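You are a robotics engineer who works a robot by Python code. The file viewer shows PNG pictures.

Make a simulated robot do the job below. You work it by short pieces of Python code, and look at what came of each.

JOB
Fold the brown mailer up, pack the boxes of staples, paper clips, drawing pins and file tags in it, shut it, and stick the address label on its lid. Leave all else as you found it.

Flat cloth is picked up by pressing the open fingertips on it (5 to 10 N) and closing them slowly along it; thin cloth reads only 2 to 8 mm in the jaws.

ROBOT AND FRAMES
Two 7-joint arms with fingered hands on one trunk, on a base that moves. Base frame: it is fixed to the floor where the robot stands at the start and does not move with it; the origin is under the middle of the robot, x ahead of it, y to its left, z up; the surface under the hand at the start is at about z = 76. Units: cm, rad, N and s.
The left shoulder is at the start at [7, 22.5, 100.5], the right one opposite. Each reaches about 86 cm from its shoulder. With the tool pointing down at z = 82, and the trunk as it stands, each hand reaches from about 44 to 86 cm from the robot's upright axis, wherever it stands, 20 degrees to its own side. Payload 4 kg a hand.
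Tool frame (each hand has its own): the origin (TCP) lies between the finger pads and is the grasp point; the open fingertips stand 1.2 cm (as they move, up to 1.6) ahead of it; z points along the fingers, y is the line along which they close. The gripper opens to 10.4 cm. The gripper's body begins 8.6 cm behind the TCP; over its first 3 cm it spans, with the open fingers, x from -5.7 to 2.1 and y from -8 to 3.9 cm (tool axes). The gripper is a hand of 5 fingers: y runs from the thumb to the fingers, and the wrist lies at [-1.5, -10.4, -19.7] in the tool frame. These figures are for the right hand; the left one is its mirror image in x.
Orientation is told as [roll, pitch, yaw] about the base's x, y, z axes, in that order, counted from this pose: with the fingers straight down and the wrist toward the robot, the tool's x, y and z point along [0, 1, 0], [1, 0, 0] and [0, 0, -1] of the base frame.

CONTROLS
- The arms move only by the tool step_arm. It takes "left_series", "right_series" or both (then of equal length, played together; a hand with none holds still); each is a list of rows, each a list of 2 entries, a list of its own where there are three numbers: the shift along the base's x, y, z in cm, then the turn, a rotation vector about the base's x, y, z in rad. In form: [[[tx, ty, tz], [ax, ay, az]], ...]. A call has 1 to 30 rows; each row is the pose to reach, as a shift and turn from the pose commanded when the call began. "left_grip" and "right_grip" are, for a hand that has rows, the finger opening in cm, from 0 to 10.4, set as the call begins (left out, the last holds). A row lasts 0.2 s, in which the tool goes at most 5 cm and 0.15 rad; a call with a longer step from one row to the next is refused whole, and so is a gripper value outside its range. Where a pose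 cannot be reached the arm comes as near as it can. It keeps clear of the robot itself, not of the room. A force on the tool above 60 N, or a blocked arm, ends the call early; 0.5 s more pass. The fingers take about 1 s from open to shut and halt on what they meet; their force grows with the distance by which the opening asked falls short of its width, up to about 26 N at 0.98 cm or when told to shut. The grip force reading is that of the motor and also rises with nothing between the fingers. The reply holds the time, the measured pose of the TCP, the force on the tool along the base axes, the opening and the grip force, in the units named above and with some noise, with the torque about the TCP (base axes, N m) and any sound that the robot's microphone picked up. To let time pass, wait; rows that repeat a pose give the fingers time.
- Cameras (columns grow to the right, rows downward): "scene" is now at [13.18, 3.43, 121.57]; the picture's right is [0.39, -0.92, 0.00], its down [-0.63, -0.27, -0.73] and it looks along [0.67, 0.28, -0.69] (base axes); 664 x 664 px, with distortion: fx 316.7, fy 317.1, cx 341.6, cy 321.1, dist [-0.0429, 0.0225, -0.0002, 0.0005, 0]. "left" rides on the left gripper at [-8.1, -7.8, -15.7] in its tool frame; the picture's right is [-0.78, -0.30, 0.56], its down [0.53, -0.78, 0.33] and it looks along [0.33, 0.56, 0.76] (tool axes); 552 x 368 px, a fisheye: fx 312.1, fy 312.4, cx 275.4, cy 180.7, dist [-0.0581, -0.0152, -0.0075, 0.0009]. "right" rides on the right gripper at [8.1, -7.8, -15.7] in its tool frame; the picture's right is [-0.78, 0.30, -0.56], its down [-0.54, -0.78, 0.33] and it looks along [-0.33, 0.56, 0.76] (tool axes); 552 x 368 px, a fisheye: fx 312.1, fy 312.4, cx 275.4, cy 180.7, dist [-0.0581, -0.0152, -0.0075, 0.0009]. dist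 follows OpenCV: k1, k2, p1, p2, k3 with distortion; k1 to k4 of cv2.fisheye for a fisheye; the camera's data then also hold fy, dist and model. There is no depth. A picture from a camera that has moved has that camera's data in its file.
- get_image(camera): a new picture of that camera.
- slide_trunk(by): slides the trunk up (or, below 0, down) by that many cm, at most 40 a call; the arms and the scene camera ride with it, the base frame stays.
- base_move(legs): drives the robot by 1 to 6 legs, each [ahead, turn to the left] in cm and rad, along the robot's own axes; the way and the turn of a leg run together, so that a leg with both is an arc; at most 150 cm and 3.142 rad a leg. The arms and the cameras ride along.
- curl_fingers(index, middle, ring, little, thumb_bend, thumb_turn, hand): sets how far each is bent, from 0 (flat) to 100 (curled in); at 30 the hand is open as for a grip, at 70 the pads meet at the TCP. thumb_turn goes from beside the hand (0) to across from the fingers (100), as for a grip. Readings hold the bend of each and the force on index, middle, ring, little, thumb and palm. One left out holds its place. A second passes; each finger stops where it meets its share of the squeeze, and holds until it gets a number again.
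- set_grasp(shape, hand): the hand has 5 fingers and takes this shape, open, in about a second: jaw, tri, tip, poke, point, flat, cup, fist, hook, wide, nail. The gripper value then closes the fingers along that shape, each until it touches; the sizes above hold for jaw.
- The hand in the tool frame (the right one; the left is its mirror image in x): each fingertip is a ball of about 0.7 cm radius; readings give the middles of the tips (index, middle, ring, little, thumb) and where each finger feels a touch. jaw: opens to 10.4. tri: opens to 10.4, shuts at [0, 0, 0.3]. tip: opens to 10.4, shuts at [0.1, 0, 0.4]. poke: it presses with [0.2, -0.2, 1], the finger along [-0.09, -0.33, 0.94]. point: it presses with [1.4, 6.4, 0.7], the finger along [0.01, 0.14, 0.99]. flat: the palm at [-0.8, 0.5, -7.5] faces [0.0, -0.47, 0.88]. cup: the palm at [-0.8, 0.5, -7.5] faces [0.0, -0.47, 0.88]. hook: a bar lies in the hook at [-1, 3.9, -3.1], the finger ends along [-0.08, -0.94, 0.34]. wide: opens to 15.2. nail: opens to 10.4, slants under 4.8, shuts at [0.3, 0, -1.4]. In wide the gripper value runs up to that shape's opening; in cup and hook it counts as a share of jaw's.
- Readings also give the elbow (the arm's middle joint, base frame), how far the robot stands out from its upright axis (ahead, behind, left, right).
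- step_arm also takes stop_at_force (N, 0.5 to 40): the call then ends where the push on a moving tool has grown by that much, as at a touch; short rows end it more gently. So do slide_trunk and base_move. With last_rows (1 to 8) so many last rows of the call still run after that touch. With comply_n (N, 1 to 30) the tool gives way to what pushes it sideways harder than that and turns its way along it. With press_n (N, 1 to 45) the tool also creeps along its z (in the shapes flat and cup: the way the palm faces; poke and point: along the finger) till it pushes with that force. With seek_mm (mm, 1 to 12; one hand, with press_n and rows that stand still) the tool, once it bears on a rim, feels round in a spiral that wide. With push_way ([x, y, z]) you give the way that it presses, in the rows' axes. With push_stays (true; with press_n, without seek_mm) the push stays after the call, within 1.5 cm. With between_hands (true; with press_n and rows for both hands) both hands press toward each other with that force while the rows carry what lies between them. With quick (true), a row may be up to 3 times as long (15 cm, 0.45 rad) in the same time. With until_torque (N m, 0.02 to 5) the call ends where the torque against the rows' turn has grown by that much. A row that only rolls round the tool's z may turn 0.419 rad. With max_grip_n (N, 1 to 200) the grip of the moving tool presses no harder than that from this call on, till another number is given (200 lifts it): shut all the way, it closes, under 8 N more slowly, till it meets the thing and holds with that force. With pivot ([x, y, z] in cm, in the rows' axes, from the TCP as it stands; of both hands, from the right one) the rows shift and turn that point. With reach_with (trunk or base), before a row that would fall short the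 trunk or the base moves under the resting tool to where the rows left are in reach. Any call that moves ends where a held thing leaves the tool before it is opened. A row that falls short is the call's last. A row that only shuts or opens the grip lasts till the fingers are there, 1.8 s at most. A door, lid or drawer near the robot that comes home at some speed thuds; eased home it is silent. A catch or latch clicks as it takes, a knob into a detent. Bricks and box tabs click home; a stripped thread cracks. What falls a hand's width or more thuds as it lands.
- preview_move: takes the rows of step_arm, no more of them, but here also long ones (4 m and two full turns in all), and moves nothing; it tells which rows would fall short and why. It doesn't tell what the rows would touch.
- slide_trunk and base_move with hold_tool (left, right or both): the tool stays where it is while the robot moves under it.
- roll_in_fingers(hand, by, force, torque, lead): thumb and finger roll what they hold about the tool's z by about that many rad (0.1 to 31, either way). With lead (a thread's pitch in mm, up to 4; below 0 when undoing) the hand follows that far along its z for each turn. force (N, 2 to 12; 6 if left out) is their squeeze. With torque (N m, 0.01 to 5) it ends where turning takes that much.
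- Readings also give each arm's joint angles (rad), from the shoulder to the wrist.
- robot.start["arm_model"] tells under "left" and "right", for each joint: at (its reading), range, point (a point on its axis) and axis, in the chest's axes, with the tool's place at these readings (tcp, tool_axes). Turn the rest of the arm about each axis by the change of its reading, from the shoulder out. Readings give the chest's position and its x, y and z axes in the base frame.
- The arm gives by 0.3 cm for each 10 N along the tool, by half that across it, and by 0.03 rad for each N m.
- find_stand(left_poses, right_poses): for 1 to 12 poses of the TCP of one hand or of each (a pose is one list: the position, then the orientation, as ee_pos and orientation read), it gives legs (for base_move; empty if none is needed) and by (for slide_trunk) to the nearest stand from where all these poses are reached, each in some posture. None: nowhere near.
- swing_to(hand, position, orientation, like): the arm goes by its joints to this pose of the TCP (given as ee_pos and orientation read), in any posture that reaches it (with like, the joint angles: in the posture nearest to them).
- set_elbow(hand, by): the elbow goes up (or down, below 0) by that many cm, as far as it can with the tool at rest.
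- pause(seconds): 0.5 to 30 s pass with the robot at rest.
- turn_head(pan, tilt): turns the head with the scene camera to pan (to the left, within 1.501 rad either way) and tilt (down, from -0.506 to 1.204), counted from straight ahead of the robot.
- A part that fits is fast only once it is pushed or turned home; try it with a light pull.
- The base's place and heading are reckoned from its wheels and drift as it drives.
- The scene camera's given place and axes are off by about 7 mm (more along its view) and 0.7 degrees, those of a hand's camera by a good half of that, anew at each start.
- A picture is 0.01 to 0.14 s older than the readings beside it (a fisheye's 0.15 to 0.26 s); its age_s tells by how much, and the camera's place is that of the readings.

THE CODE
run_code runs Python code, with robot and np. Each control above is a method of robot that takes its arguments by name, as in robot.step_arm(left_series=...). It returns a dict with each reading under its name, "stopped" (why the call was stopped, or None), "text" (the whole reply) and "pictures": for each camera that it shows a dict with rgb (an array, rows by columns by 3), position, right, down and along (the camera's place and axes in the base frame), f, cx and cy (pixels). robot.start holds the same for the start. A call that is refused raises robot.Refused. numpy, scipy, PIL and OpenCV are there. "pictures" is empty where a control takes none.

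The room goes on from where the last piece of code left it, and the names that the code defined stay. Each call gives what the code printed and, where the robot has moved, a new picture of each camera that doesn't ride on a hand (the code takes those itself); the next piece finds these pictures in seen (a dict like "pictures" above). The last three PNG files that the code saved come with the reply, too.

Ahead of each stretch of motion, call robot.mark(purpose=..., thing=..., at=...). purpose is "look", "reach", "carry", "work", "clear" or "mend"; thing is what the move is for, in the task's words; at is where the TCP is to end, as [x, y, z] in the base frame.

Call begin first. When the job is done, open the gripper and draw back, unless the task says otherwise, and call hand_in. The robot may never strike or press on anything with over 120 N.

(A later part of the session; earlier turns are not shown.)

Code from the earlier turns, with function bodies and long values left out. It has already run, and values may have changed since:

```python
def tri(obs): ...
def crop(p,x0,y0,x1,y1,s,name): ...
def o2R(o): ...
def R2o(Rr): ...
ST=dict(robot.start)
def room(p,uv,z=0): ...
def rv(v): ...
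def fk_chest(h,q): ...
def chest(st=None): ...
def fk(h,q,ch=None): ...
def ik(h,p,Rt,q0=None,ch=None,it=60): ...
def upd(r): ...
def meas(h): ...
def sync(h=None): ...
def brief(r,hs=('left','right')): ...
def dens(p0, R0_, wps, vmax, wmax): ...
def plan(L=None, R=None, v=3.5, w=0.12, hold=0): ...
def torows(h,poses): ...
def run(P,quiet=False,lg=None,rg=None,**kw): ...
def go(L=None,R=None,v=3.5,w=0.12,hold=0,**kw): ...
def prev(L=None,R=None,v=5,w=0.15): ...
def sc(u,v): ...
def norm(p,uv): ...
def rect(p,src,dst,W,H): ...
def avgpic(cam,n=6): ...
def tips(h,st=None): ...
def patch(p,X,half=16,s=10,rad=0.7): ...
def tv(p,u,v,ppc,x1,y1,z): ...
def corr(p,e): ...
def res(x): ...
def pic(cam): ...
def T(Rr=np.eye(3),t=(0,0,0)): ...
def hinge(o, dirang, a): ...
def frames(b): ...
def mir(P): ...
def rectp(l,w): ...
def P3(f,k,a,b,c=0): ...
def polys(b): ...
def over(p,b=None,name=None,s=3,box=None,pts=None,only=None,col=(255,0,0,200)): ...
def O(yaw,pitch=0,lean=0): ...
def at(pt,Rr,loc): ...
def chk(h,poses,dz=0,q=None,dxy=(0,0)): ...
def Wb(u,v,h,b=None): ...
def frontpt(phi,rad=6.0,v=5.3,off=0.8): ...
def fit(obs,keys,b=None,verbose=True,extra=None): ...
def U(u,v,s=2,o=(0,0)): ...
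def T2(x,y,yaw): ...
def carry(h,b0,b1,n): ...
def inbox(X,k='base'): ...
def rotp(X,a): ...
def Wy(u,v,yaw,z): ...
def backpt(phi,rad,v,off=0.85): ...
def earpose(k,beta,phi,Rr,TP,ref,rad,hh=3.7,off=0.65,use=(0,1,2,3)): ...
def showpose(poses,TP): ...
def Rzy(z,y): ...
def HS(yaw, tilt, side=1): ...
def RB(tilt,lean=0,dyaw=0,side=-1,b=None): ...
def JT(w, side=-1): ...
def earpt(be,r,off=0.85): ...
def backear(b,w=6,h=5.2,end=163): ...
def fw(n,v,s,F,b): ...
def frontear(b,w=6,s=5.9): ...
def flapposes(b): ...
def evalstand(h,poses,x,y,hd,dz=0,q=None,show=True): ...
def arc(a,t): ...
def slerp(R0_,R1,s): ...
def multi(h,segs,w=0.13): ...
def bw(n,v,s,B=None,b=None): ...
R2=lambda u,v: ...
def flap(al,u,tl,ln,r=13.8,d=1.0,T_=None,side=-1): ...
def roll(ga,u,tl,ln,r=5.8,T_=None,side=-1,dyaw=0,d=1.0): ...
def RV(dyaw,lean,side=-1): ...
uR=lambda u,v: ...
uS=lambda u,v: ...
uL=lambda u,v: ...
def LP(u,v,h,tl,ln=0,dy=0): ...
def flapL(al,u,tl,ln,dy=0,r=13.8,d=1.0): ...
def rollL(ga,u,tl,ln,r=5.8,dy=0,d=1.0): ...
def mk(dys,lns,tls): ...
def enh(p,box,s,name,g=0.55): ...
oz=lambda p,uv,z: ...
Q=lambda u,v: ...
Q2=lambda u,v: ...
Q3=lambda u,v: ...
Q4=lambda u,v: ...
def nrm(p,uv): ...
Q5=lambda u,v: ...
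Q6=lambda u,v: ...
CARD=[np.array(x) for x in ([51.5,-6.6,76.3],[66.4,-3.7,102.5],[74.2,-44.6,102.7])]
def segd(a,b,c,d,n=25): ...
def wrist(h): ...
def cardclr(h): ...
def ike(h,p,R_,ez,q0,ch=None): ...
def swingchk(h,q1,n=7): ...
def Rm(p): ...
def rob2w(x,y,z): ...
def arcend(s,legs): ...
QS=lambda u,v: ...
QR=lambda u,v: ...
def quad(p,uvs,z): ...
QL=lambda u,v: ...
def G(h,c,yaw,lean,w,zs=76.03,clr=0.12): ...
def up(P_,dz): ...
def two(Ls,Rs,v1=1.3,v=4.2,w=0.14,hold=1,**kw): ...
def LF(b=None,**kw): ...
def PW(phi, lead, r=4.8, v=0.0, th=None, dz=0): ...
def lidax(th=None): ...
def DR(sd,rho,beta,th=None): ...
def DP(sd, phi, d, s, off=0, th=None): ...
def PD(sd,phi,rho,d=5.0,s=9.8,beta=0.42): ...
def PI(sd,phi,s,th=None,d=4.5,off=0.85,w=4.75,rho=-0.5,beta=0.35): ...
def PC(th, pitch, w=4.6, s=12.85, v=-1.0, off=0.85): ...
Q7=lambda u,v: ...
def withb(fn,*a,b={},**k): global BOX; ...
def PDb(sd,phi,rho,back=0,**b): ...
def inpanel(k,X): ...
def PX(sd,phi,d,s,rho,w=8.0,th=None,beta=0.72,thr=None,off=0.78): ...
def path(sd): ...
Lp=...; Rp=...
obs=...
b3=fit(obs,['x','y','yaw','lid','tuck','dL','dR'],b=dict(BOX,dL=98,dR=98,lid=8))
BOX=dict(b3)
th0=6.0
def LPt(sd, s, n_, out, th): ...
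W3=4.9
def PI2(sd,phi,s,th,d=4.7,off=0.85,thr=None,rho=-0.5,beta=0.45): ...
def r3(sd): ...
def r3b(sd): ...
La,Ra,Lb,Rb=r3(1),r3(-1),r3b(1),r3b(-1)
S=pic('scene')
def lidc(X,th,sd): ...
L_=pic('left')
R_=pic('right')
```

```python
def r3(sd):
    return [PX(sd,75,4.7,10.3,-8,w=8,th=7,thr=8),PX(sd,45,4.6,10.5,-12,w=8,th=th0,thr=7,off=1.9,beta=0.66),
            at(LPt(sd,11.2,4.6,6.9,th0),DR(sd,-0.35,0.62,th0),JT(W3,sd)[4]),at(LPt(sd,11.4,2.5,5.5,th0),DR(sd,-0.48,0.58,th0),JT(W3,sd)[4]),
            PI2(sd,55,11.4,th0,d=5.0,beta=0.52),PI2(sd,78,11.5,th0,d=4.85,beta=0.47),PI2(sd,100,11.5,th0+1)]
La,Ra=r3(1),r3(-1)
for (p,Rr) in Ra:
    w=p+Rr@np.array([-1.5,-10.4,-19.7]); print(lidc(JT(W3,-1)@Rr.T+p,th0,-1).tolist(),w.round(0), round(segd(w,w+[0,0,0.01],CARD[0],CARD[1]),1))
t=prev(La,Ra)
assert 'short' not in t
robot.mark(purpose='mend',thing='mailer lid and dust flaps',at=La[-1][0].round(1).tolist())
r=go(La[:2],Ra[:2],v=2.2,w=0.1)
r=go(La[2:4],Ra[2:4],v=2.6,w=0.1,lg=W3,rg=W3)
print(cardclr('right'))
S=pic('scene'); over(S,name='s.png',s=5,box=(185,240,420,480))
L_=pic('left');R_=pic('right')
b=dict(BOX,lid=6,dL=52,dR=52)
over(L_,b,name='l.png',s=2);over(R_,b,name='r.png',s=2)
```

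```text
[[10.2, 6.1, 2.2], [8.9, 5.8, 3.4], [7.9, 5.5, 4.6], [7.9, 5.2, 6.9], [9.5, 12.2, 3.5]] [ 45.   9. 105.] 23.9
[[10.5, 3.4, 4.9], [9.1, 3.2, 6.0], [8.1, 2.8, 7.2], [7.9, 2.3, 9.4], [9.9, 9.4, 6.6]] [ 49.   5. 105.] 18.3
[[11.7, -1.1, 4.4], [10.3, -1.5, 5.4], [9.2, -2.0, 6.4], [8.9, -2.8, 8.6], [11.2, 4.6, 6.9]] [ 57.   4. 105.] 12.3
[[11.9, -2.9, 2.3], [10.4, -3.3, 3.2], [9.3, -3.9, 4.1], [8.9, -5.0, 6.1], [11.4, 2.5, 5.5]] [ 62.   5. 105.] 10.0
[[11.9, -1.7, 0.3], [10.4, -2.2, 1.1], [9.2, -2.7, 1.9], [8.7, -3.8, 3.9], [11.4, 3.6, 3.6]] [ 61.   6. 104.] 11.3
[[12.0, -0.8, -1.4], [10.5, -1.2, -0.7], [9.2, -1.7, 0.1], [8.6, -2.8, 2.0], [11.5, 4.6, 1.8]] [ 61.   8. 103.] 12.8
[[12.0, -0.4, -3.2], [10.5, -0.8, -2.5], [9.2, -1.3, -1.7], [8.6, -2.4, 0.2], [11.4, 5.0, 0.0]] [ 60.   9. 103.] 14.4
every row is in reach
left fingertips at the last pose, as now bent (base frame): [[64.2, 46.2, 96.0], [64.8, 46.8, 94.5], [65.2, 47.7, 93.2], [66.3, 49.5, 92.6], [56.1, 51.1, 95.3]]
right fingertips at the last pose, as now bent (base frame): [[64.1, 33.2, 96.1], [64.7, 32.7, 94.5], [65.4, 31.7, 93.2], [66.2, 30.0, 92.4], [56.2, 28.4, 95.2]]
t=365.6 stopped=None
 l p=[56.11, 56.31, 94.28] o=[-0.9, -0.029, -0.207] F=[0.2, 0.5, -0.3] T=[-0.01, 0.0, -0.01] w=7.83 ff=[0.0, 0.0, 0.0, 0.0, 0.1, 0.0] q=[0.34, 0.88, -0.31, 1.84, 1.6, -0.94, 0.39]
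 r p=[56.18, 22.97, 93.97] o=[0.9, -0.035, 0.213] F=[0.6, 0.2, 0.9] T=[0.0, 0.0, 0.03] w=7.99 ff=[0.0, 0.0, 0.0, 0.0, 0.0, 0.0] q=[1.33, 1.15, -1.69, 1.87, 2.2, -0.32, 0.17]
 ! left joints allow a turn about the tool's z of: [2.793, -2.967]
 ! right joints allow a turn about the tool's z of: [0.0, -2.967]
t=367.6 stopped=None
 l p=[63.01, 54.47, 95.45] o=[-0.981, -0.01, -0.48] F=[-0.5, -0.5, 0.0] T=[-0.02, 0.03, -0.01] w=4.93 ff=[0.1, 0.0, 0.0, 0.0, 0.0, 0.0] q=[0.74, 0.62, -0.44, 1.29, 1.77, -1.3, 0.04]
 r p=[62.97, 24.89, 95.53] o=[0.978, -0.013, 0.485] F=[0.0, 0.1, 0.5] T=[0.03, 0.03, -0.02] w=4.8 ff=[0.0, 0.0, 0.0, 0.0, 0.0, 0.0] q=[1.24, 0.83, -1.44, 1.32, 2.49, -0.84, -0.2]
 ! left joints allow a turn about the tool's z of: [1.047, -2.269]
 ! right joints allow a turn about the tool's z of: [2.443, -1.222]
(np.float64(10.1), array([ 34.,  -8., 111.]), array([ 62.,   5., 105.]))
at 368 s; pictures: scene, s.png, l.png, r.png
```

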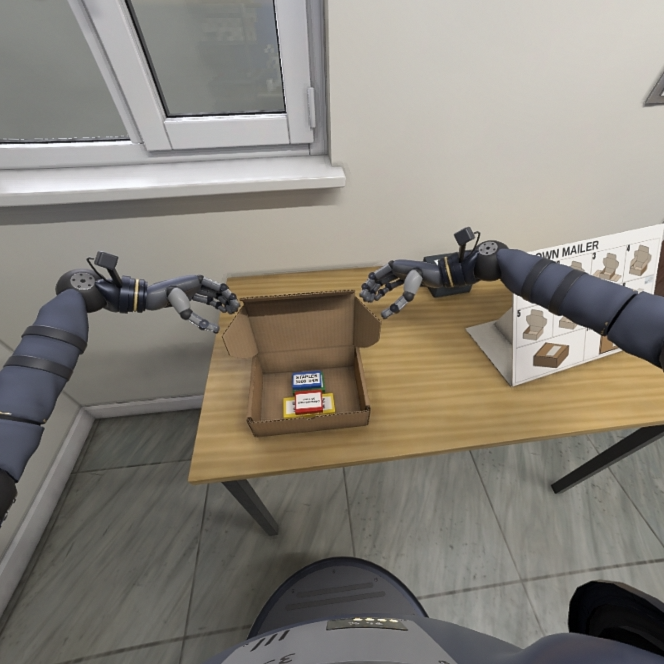

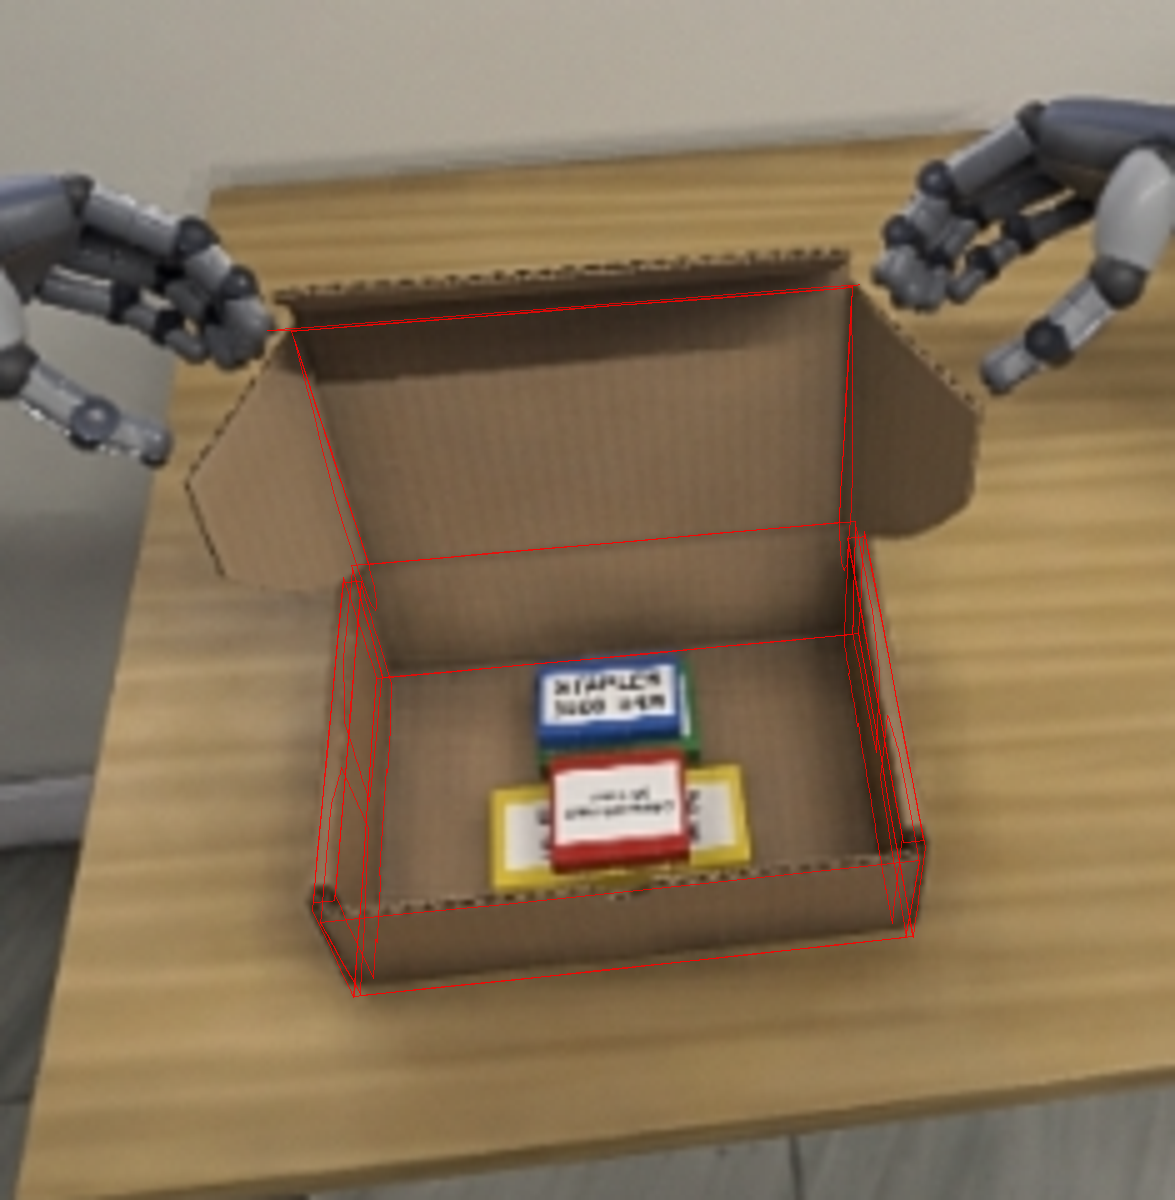

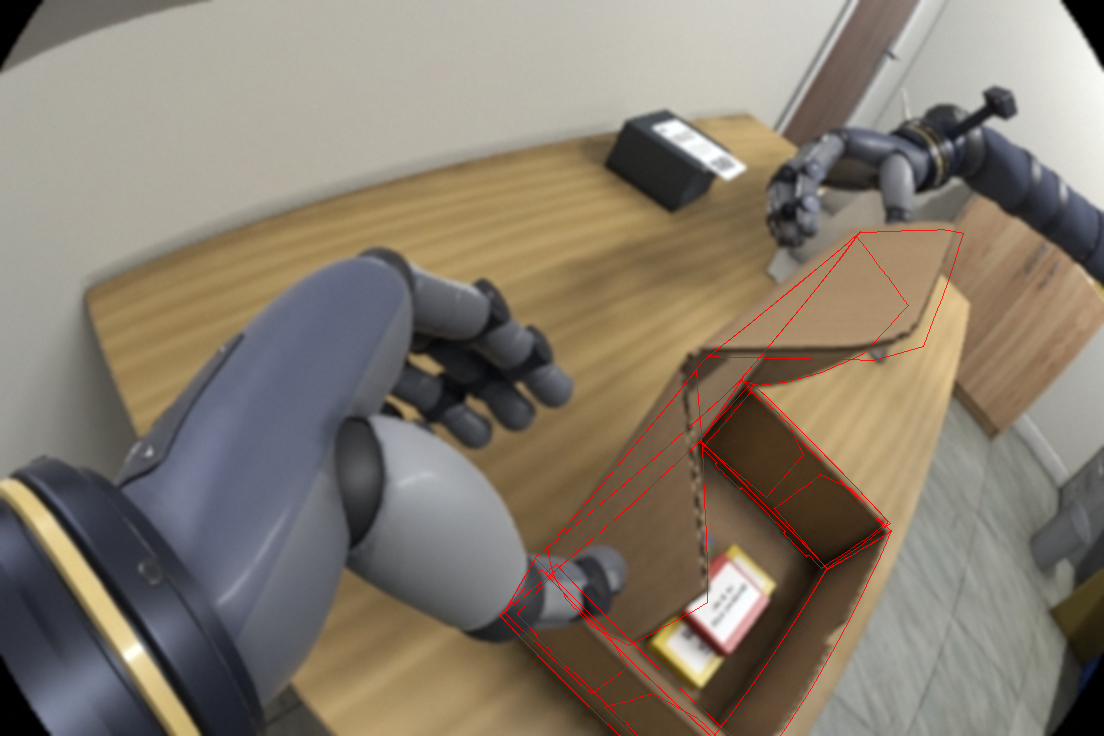

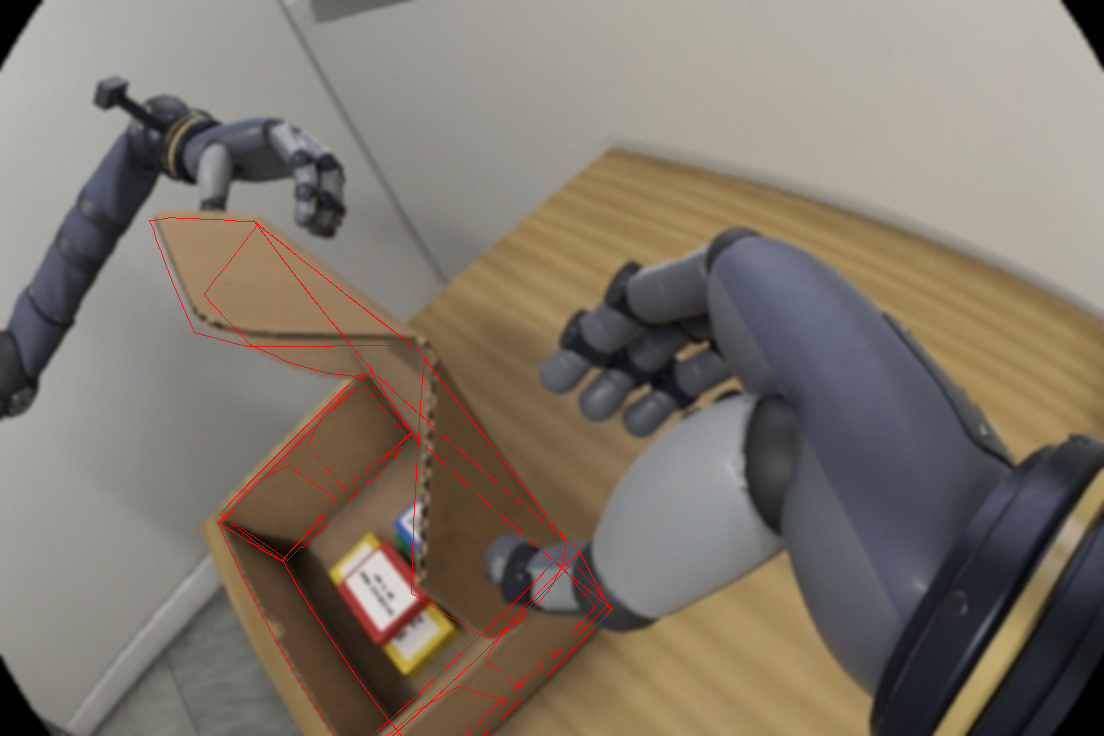

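```python
robot.mark(purpose='work',thing='mailer dust flaps',at=La[-1][0].round(1).tolist())
r=go(La[4:],Ra[4:],v=1.6,w=0.1,hold=2)
print(cardclr('right'))
for sd,h in((1,'left'),(-1,'right')): print(h,lidc(tips(h),8,sd).tolist(),ST[h+'_touch'])
S=pic('scene'); L_=pic('left');R_=pic('right')
b=dict(BOX,lid=8,dL=100,dR=100)
over(S,b,name='s.png',s=5,box=(185,240,420,480))
over(L_,b,name='l.png',s=2);over(R_,b,name='r.png',s=2)
```

```text
t=370.4 stopped=None
 l p=[60.45, 48.99, 95.44] o=[-1.105, -0.025, -0.499] F=[0.5, 0.9, -1.1] T=[-0.01, 0.04, -0.05] w=4.92 ff=[0.8, 0.1, 0.0, 0.0, 1.5, 0.0] q=[0.65, 0.56, -0.43, 1.41, 1.8, -1.22, 0.12]
 r p=[60.44, 30.36, 95.34] o=[1.1, -0.023, 0.507] F=[0.5, -1.6, -0.3] T=[-0.03, -0.02, 0.01] w=4.9 ff=[0.3, 0.0, 0.0, 0.1, 1.6, 0.0] q=[1.12, 0.78, -1.33, 1.41, 2.47, -0.78, -0.14]
 ! left joints allow a turn about the tool's z of: [1.222, -2.443]
 ! right joints allow a turn about the tool's z of: [2.443, -1.396]
(np.float64(14.2), array([ 34.,  -7., 107.]), array([ 60.,   9., 103.]))
left [[12.0, -0.9, -3.3], [10.4, -1.1, -2.6], [9.1, -1.5, -1.8], [8.3, -2.6, -0.3], [11.7, 4.7, 0.1]] [[-0.63, 2.68, 0.58], None, None, None, [-0.2, -2.89, 0.71]]
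right [[11.8, -0.7, -3.1], [10.3, -1.0, -2.5], [9.0, -1.6, -1.6], [8.1, -2.6, -0.1], [11.5, 4.8, 0.3]] [None, None, None, None, [0.24, -2.92, 0.75]]
at 370 s; pictures: scene, s.png, l.png, r.png
```

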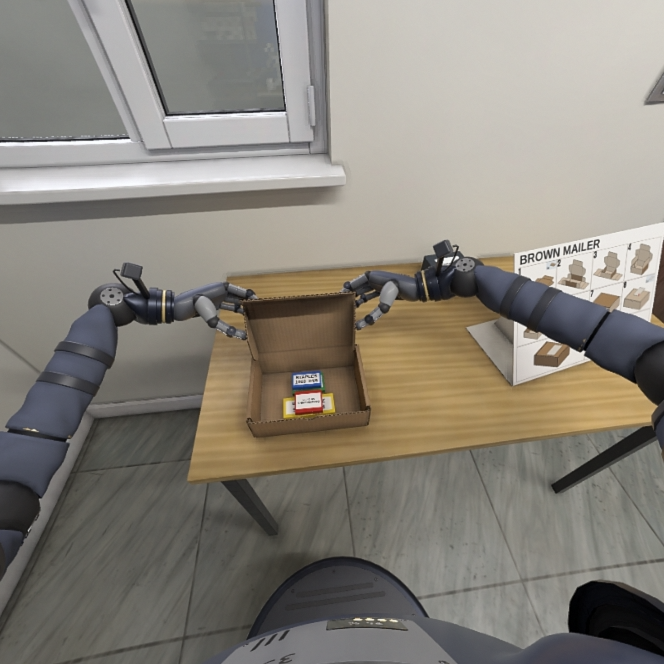

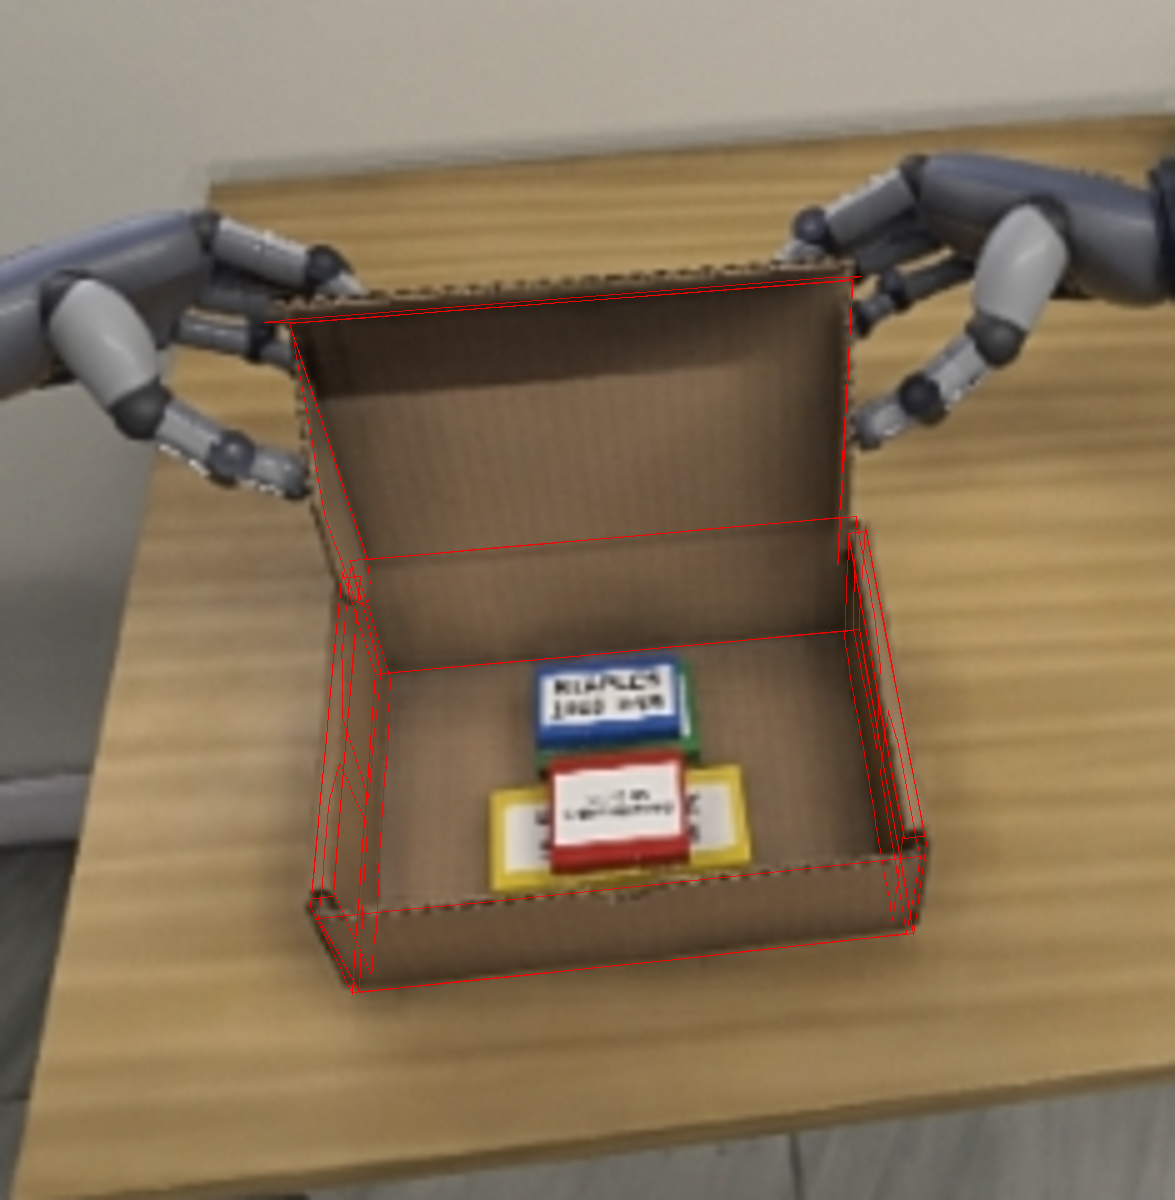

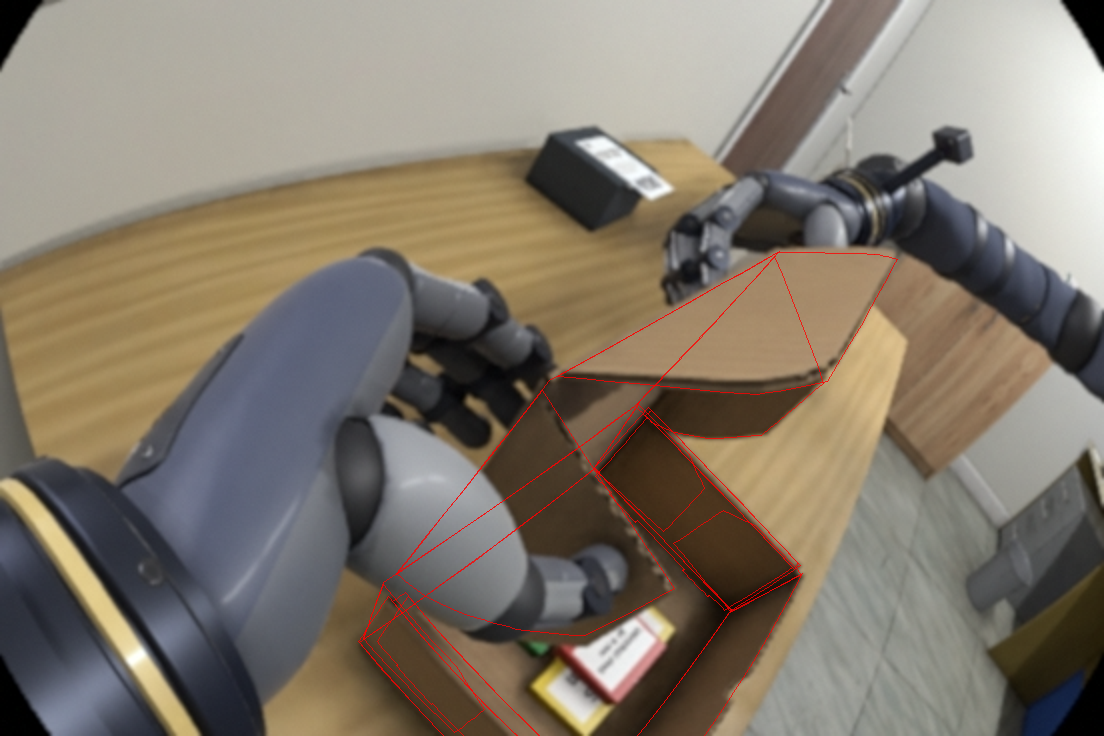

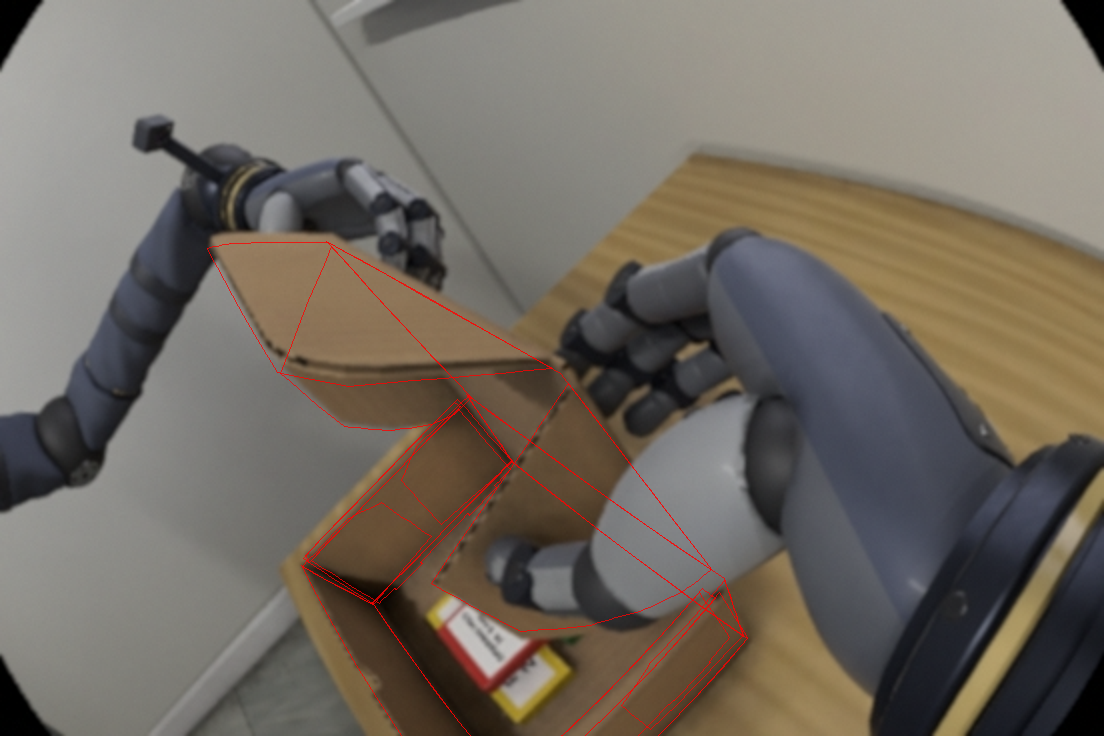

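```python
def r3b(sd): return [PI2(sd,101,11.0,15),PI2(sd,102,10.5,25),PI2(sd,101,10.2,36),PI2(sd,100,10.3,50),PI2(sd,98,10.8,62,d=4.4)]
Lb,Rb=r3b(1),r3b(-1)
t=prev(Lb,Rb); assert 'short' not in t
robot.mark(purpose='work',thing='mailer lid',at=Lb[-1][0].round(1).tolist())
r=go(Lb[:3],Rb[:3],v=1.3,w=0.09,hold=0)
for sd,h in((1,'left'),(-1,'right')): print(h,lidc(tips(h),36,sd).tolist(),ST[h+'_touch'])
S=pic('scene'); L_=pic('left');R_=pic('right')
b=dict(BOX,lid=36,dL=100,dR=100)
over(S,b,name='s.png',s=5,box=(185,240,420,480))
over(L_,b,name='l.png',s=2);over(R_,b,name='r.png',s=2)
```

```text
every row is in reach
left fingertips at the last pose, as now bent (base frame): [[53.7, 47.1, 90.9], [55.2, 47.8, 90.4], [56.5, 48.6, 90.1], [57.8, 50.1, 90.5], [51.1, 50.5, 86.0]]
right fingertips at the last pose, as now bent (base frame): [[53.7, 32.4, 90.9], [55.1, 31.7, 90.3], [56.6, 30.8, 90.2], [57.9, 29.3, 90.5], [51.1, 28.9, 86.0]]
t=372.3 stopped=None
 l p=[55.74, 49.01, 91.93] o=[-0.84, -0.462, -0.563] F=[-0.7, 1.4, 1.3] T=[0.0, 0.06, 0.0] w=4.9 ff=[1.4, 0.0, 0.0, 0.1, 1.3, 0.1] q=[0.32, 0.59, -0.28, 1.68, 1.8, -1.0, -0.37]
 r p=[56.03, 30.48, 91.85] o=[0.834, -0.47, 0.57] F=[0.2, -1.2, 1.6] T=[-0.03, 0.0, 0.01] w=4.94 ff=[0.9, 0.1, 0.0, 0.0, 1.3, 0.0] q=[0.77, 0.89, -1.09, 1.69, 2.45, -0.52, -0.71]
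 ! left joints allow a turn about the tool's z of: [2.443, -3.316]
 ! right joints allow a turn about the tool's z of: [0.349, -2.618]
 ! heard: click, click
left [[10.9, -0.7, -3.3], [9.3, -1.0, -2.6], [8.0, -1.4, -1.7], [7.2, -2.5, -0.3], [10.3, 4.9, 0.1]] [[-0.75, 2.69, 0.62], None, None, None, [-0.18, -2.79, 0.77]]
right [[10.6, -0.8, -3.2], [9.1, -1.1, -2.6], [7.8, -1.7, -1.7], [6.9, -2.7, -0.3], [10.2, 4.6, 0.2]] [[0.78, 2.68, 0.57], None, None, None, [0.19, -2.96, 0.69]]
at 372 s; pictures: scene, s.png, l.png, r.png
```

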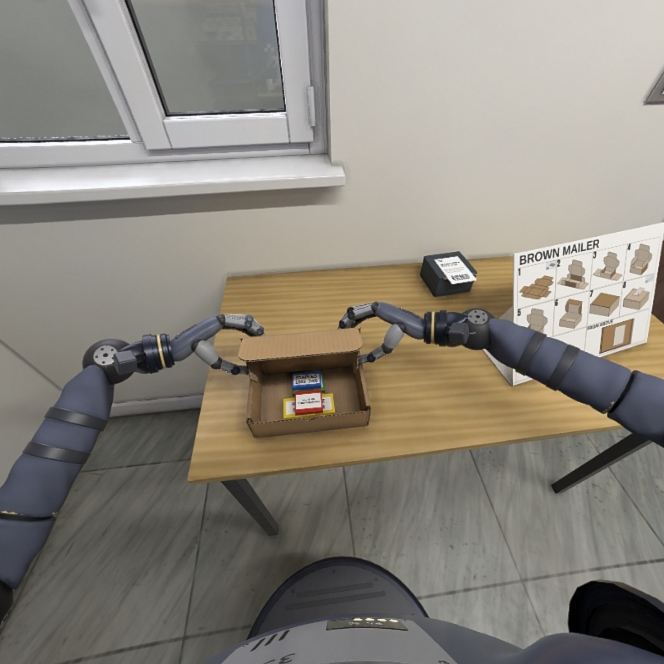

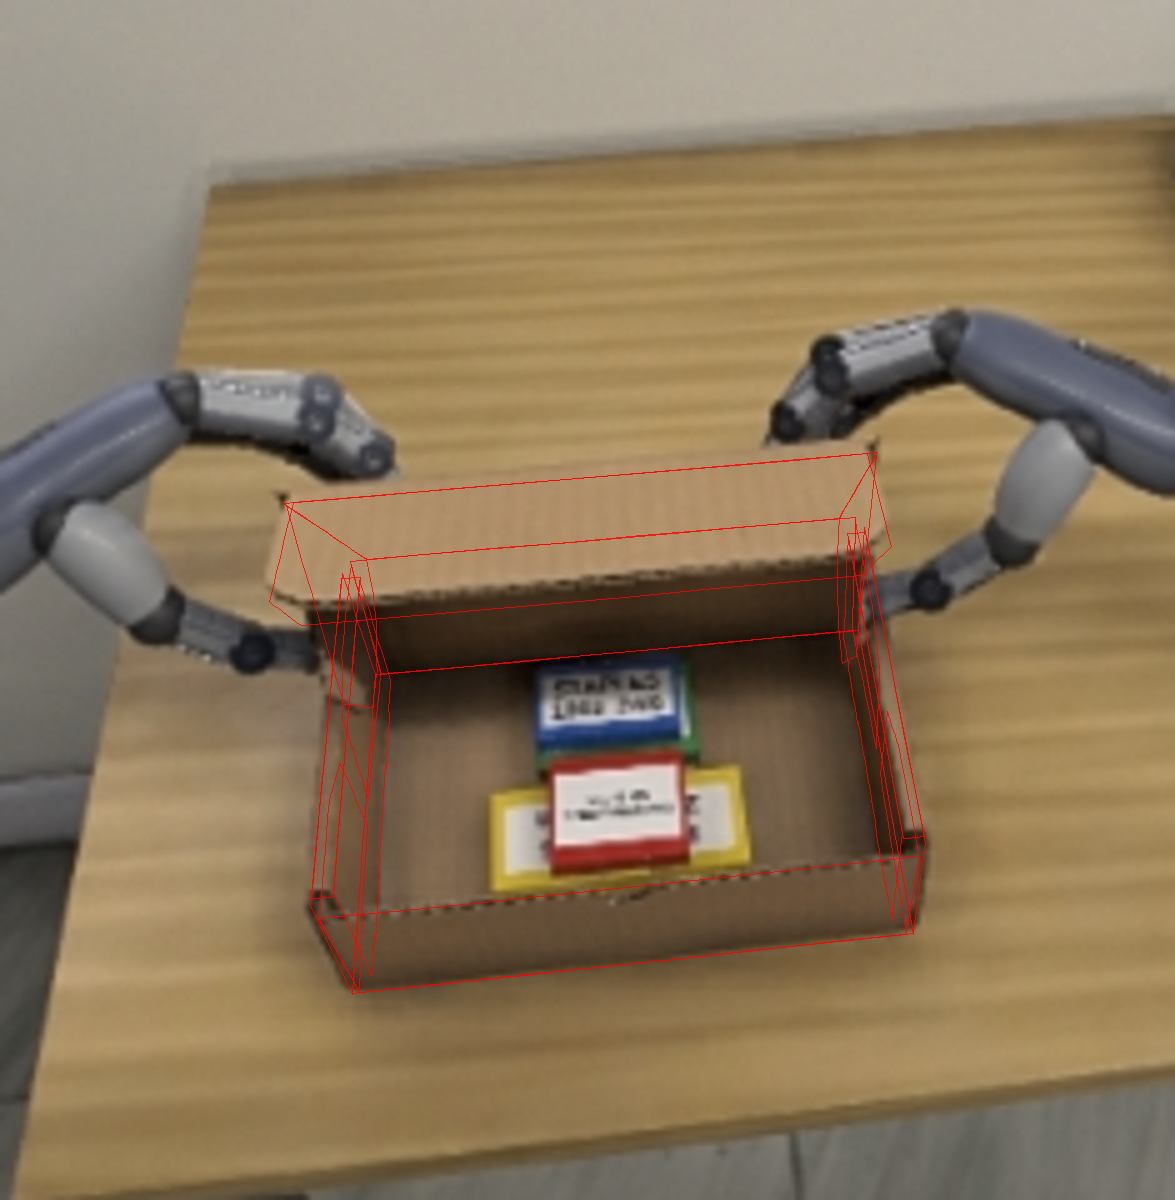

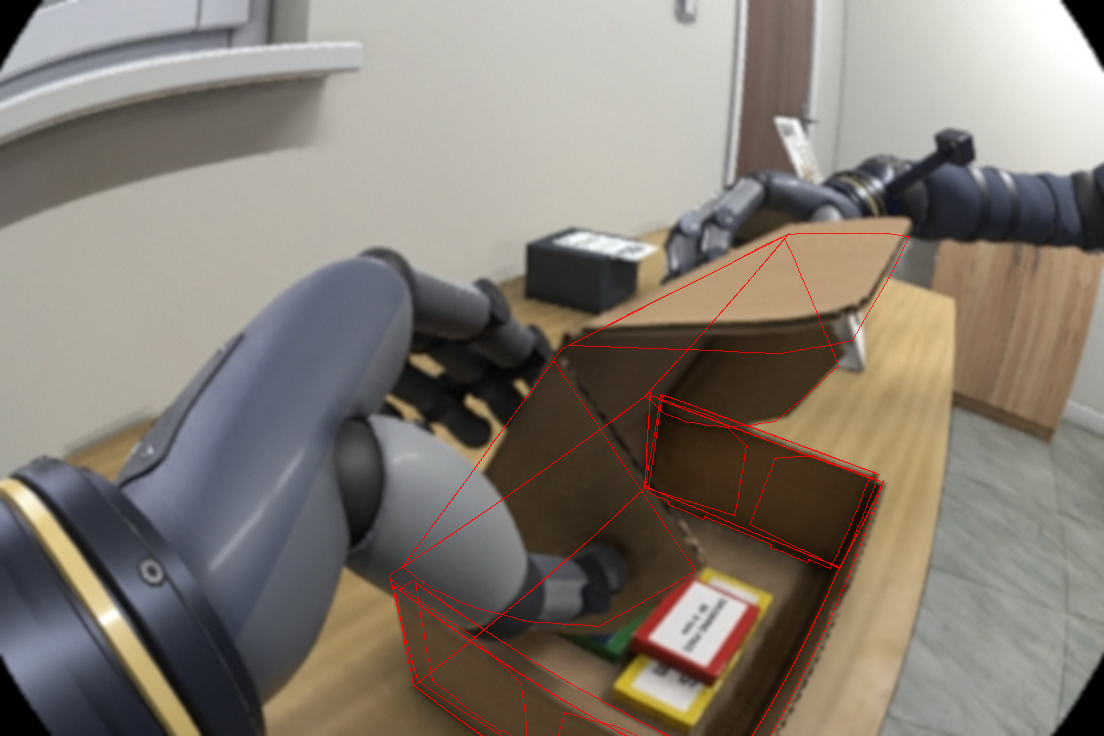

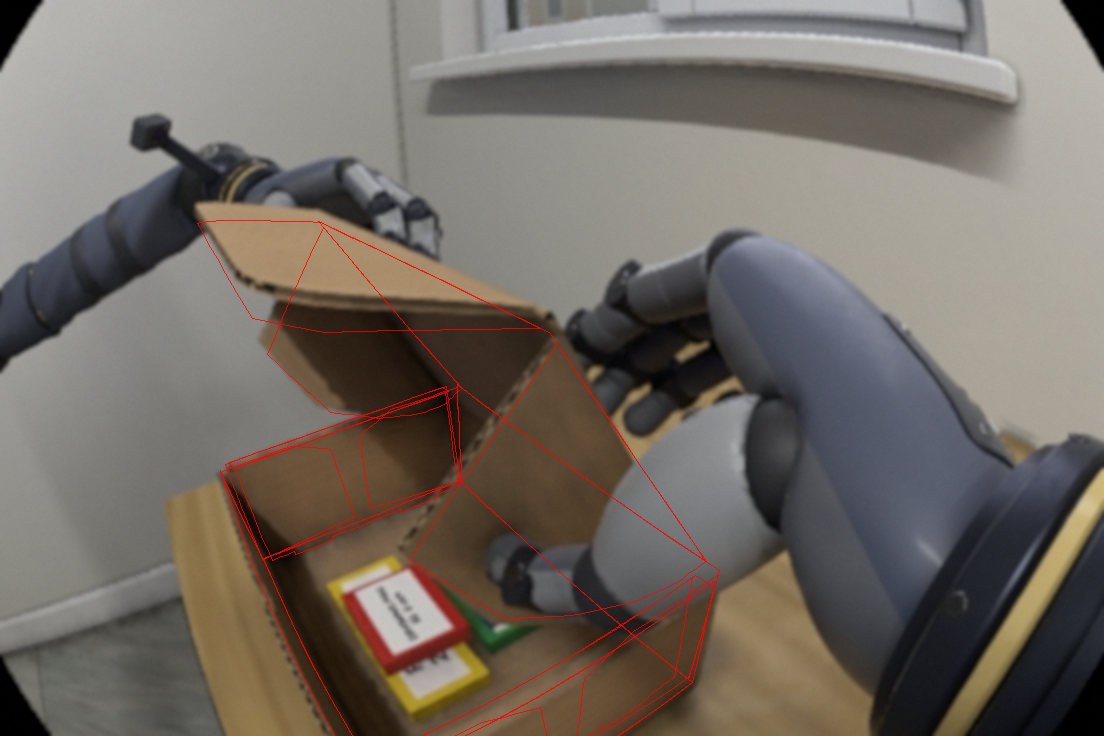

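```python
print(ST['text'][-600:])
L_=avgpic('left');R_=avgpic('right')
crop(L_,300,150,460,310,7,'l.png'); crop(R_,95,140,255,300,7,'r.png')
S=avgpic('scene'); crop(S,230,320,390,450,7,'s.png')
```

```text
]
right_touch: [[0.78, 2.68, 0.57], -, -, -, [0.19, -2.96, 0.69]]
right_joint angles: [0.773, 0.894, -1.094, 1.689, 2.447, -0.518, -0.71]
right_elbow: [27.39, -9.41, 102.47]
left joints allow a turn about the tool's z of: [2.443, -3.316]
right joints allow a turn about the tool's z of: [0.349, -2.618]
trunk travel left (down, up): [-67.3, 26.7]
robot x, y, heading: [4.3, 37.91, -0.005]
stands out: [59.0, 27.0, 47.8, 54.9]
chest position: [4.45, 38.19, 117.68]
chest axes: [[1.0, -0.0055, 0.0001], [0.0055, 1.0, 0.0001], [-0.0001, -0.0001, 1.0]]
head pan, tilt: [-0.098, 0.801]
heard: click, click
at 372 s; pictures: l.png, r.png, s.png
```

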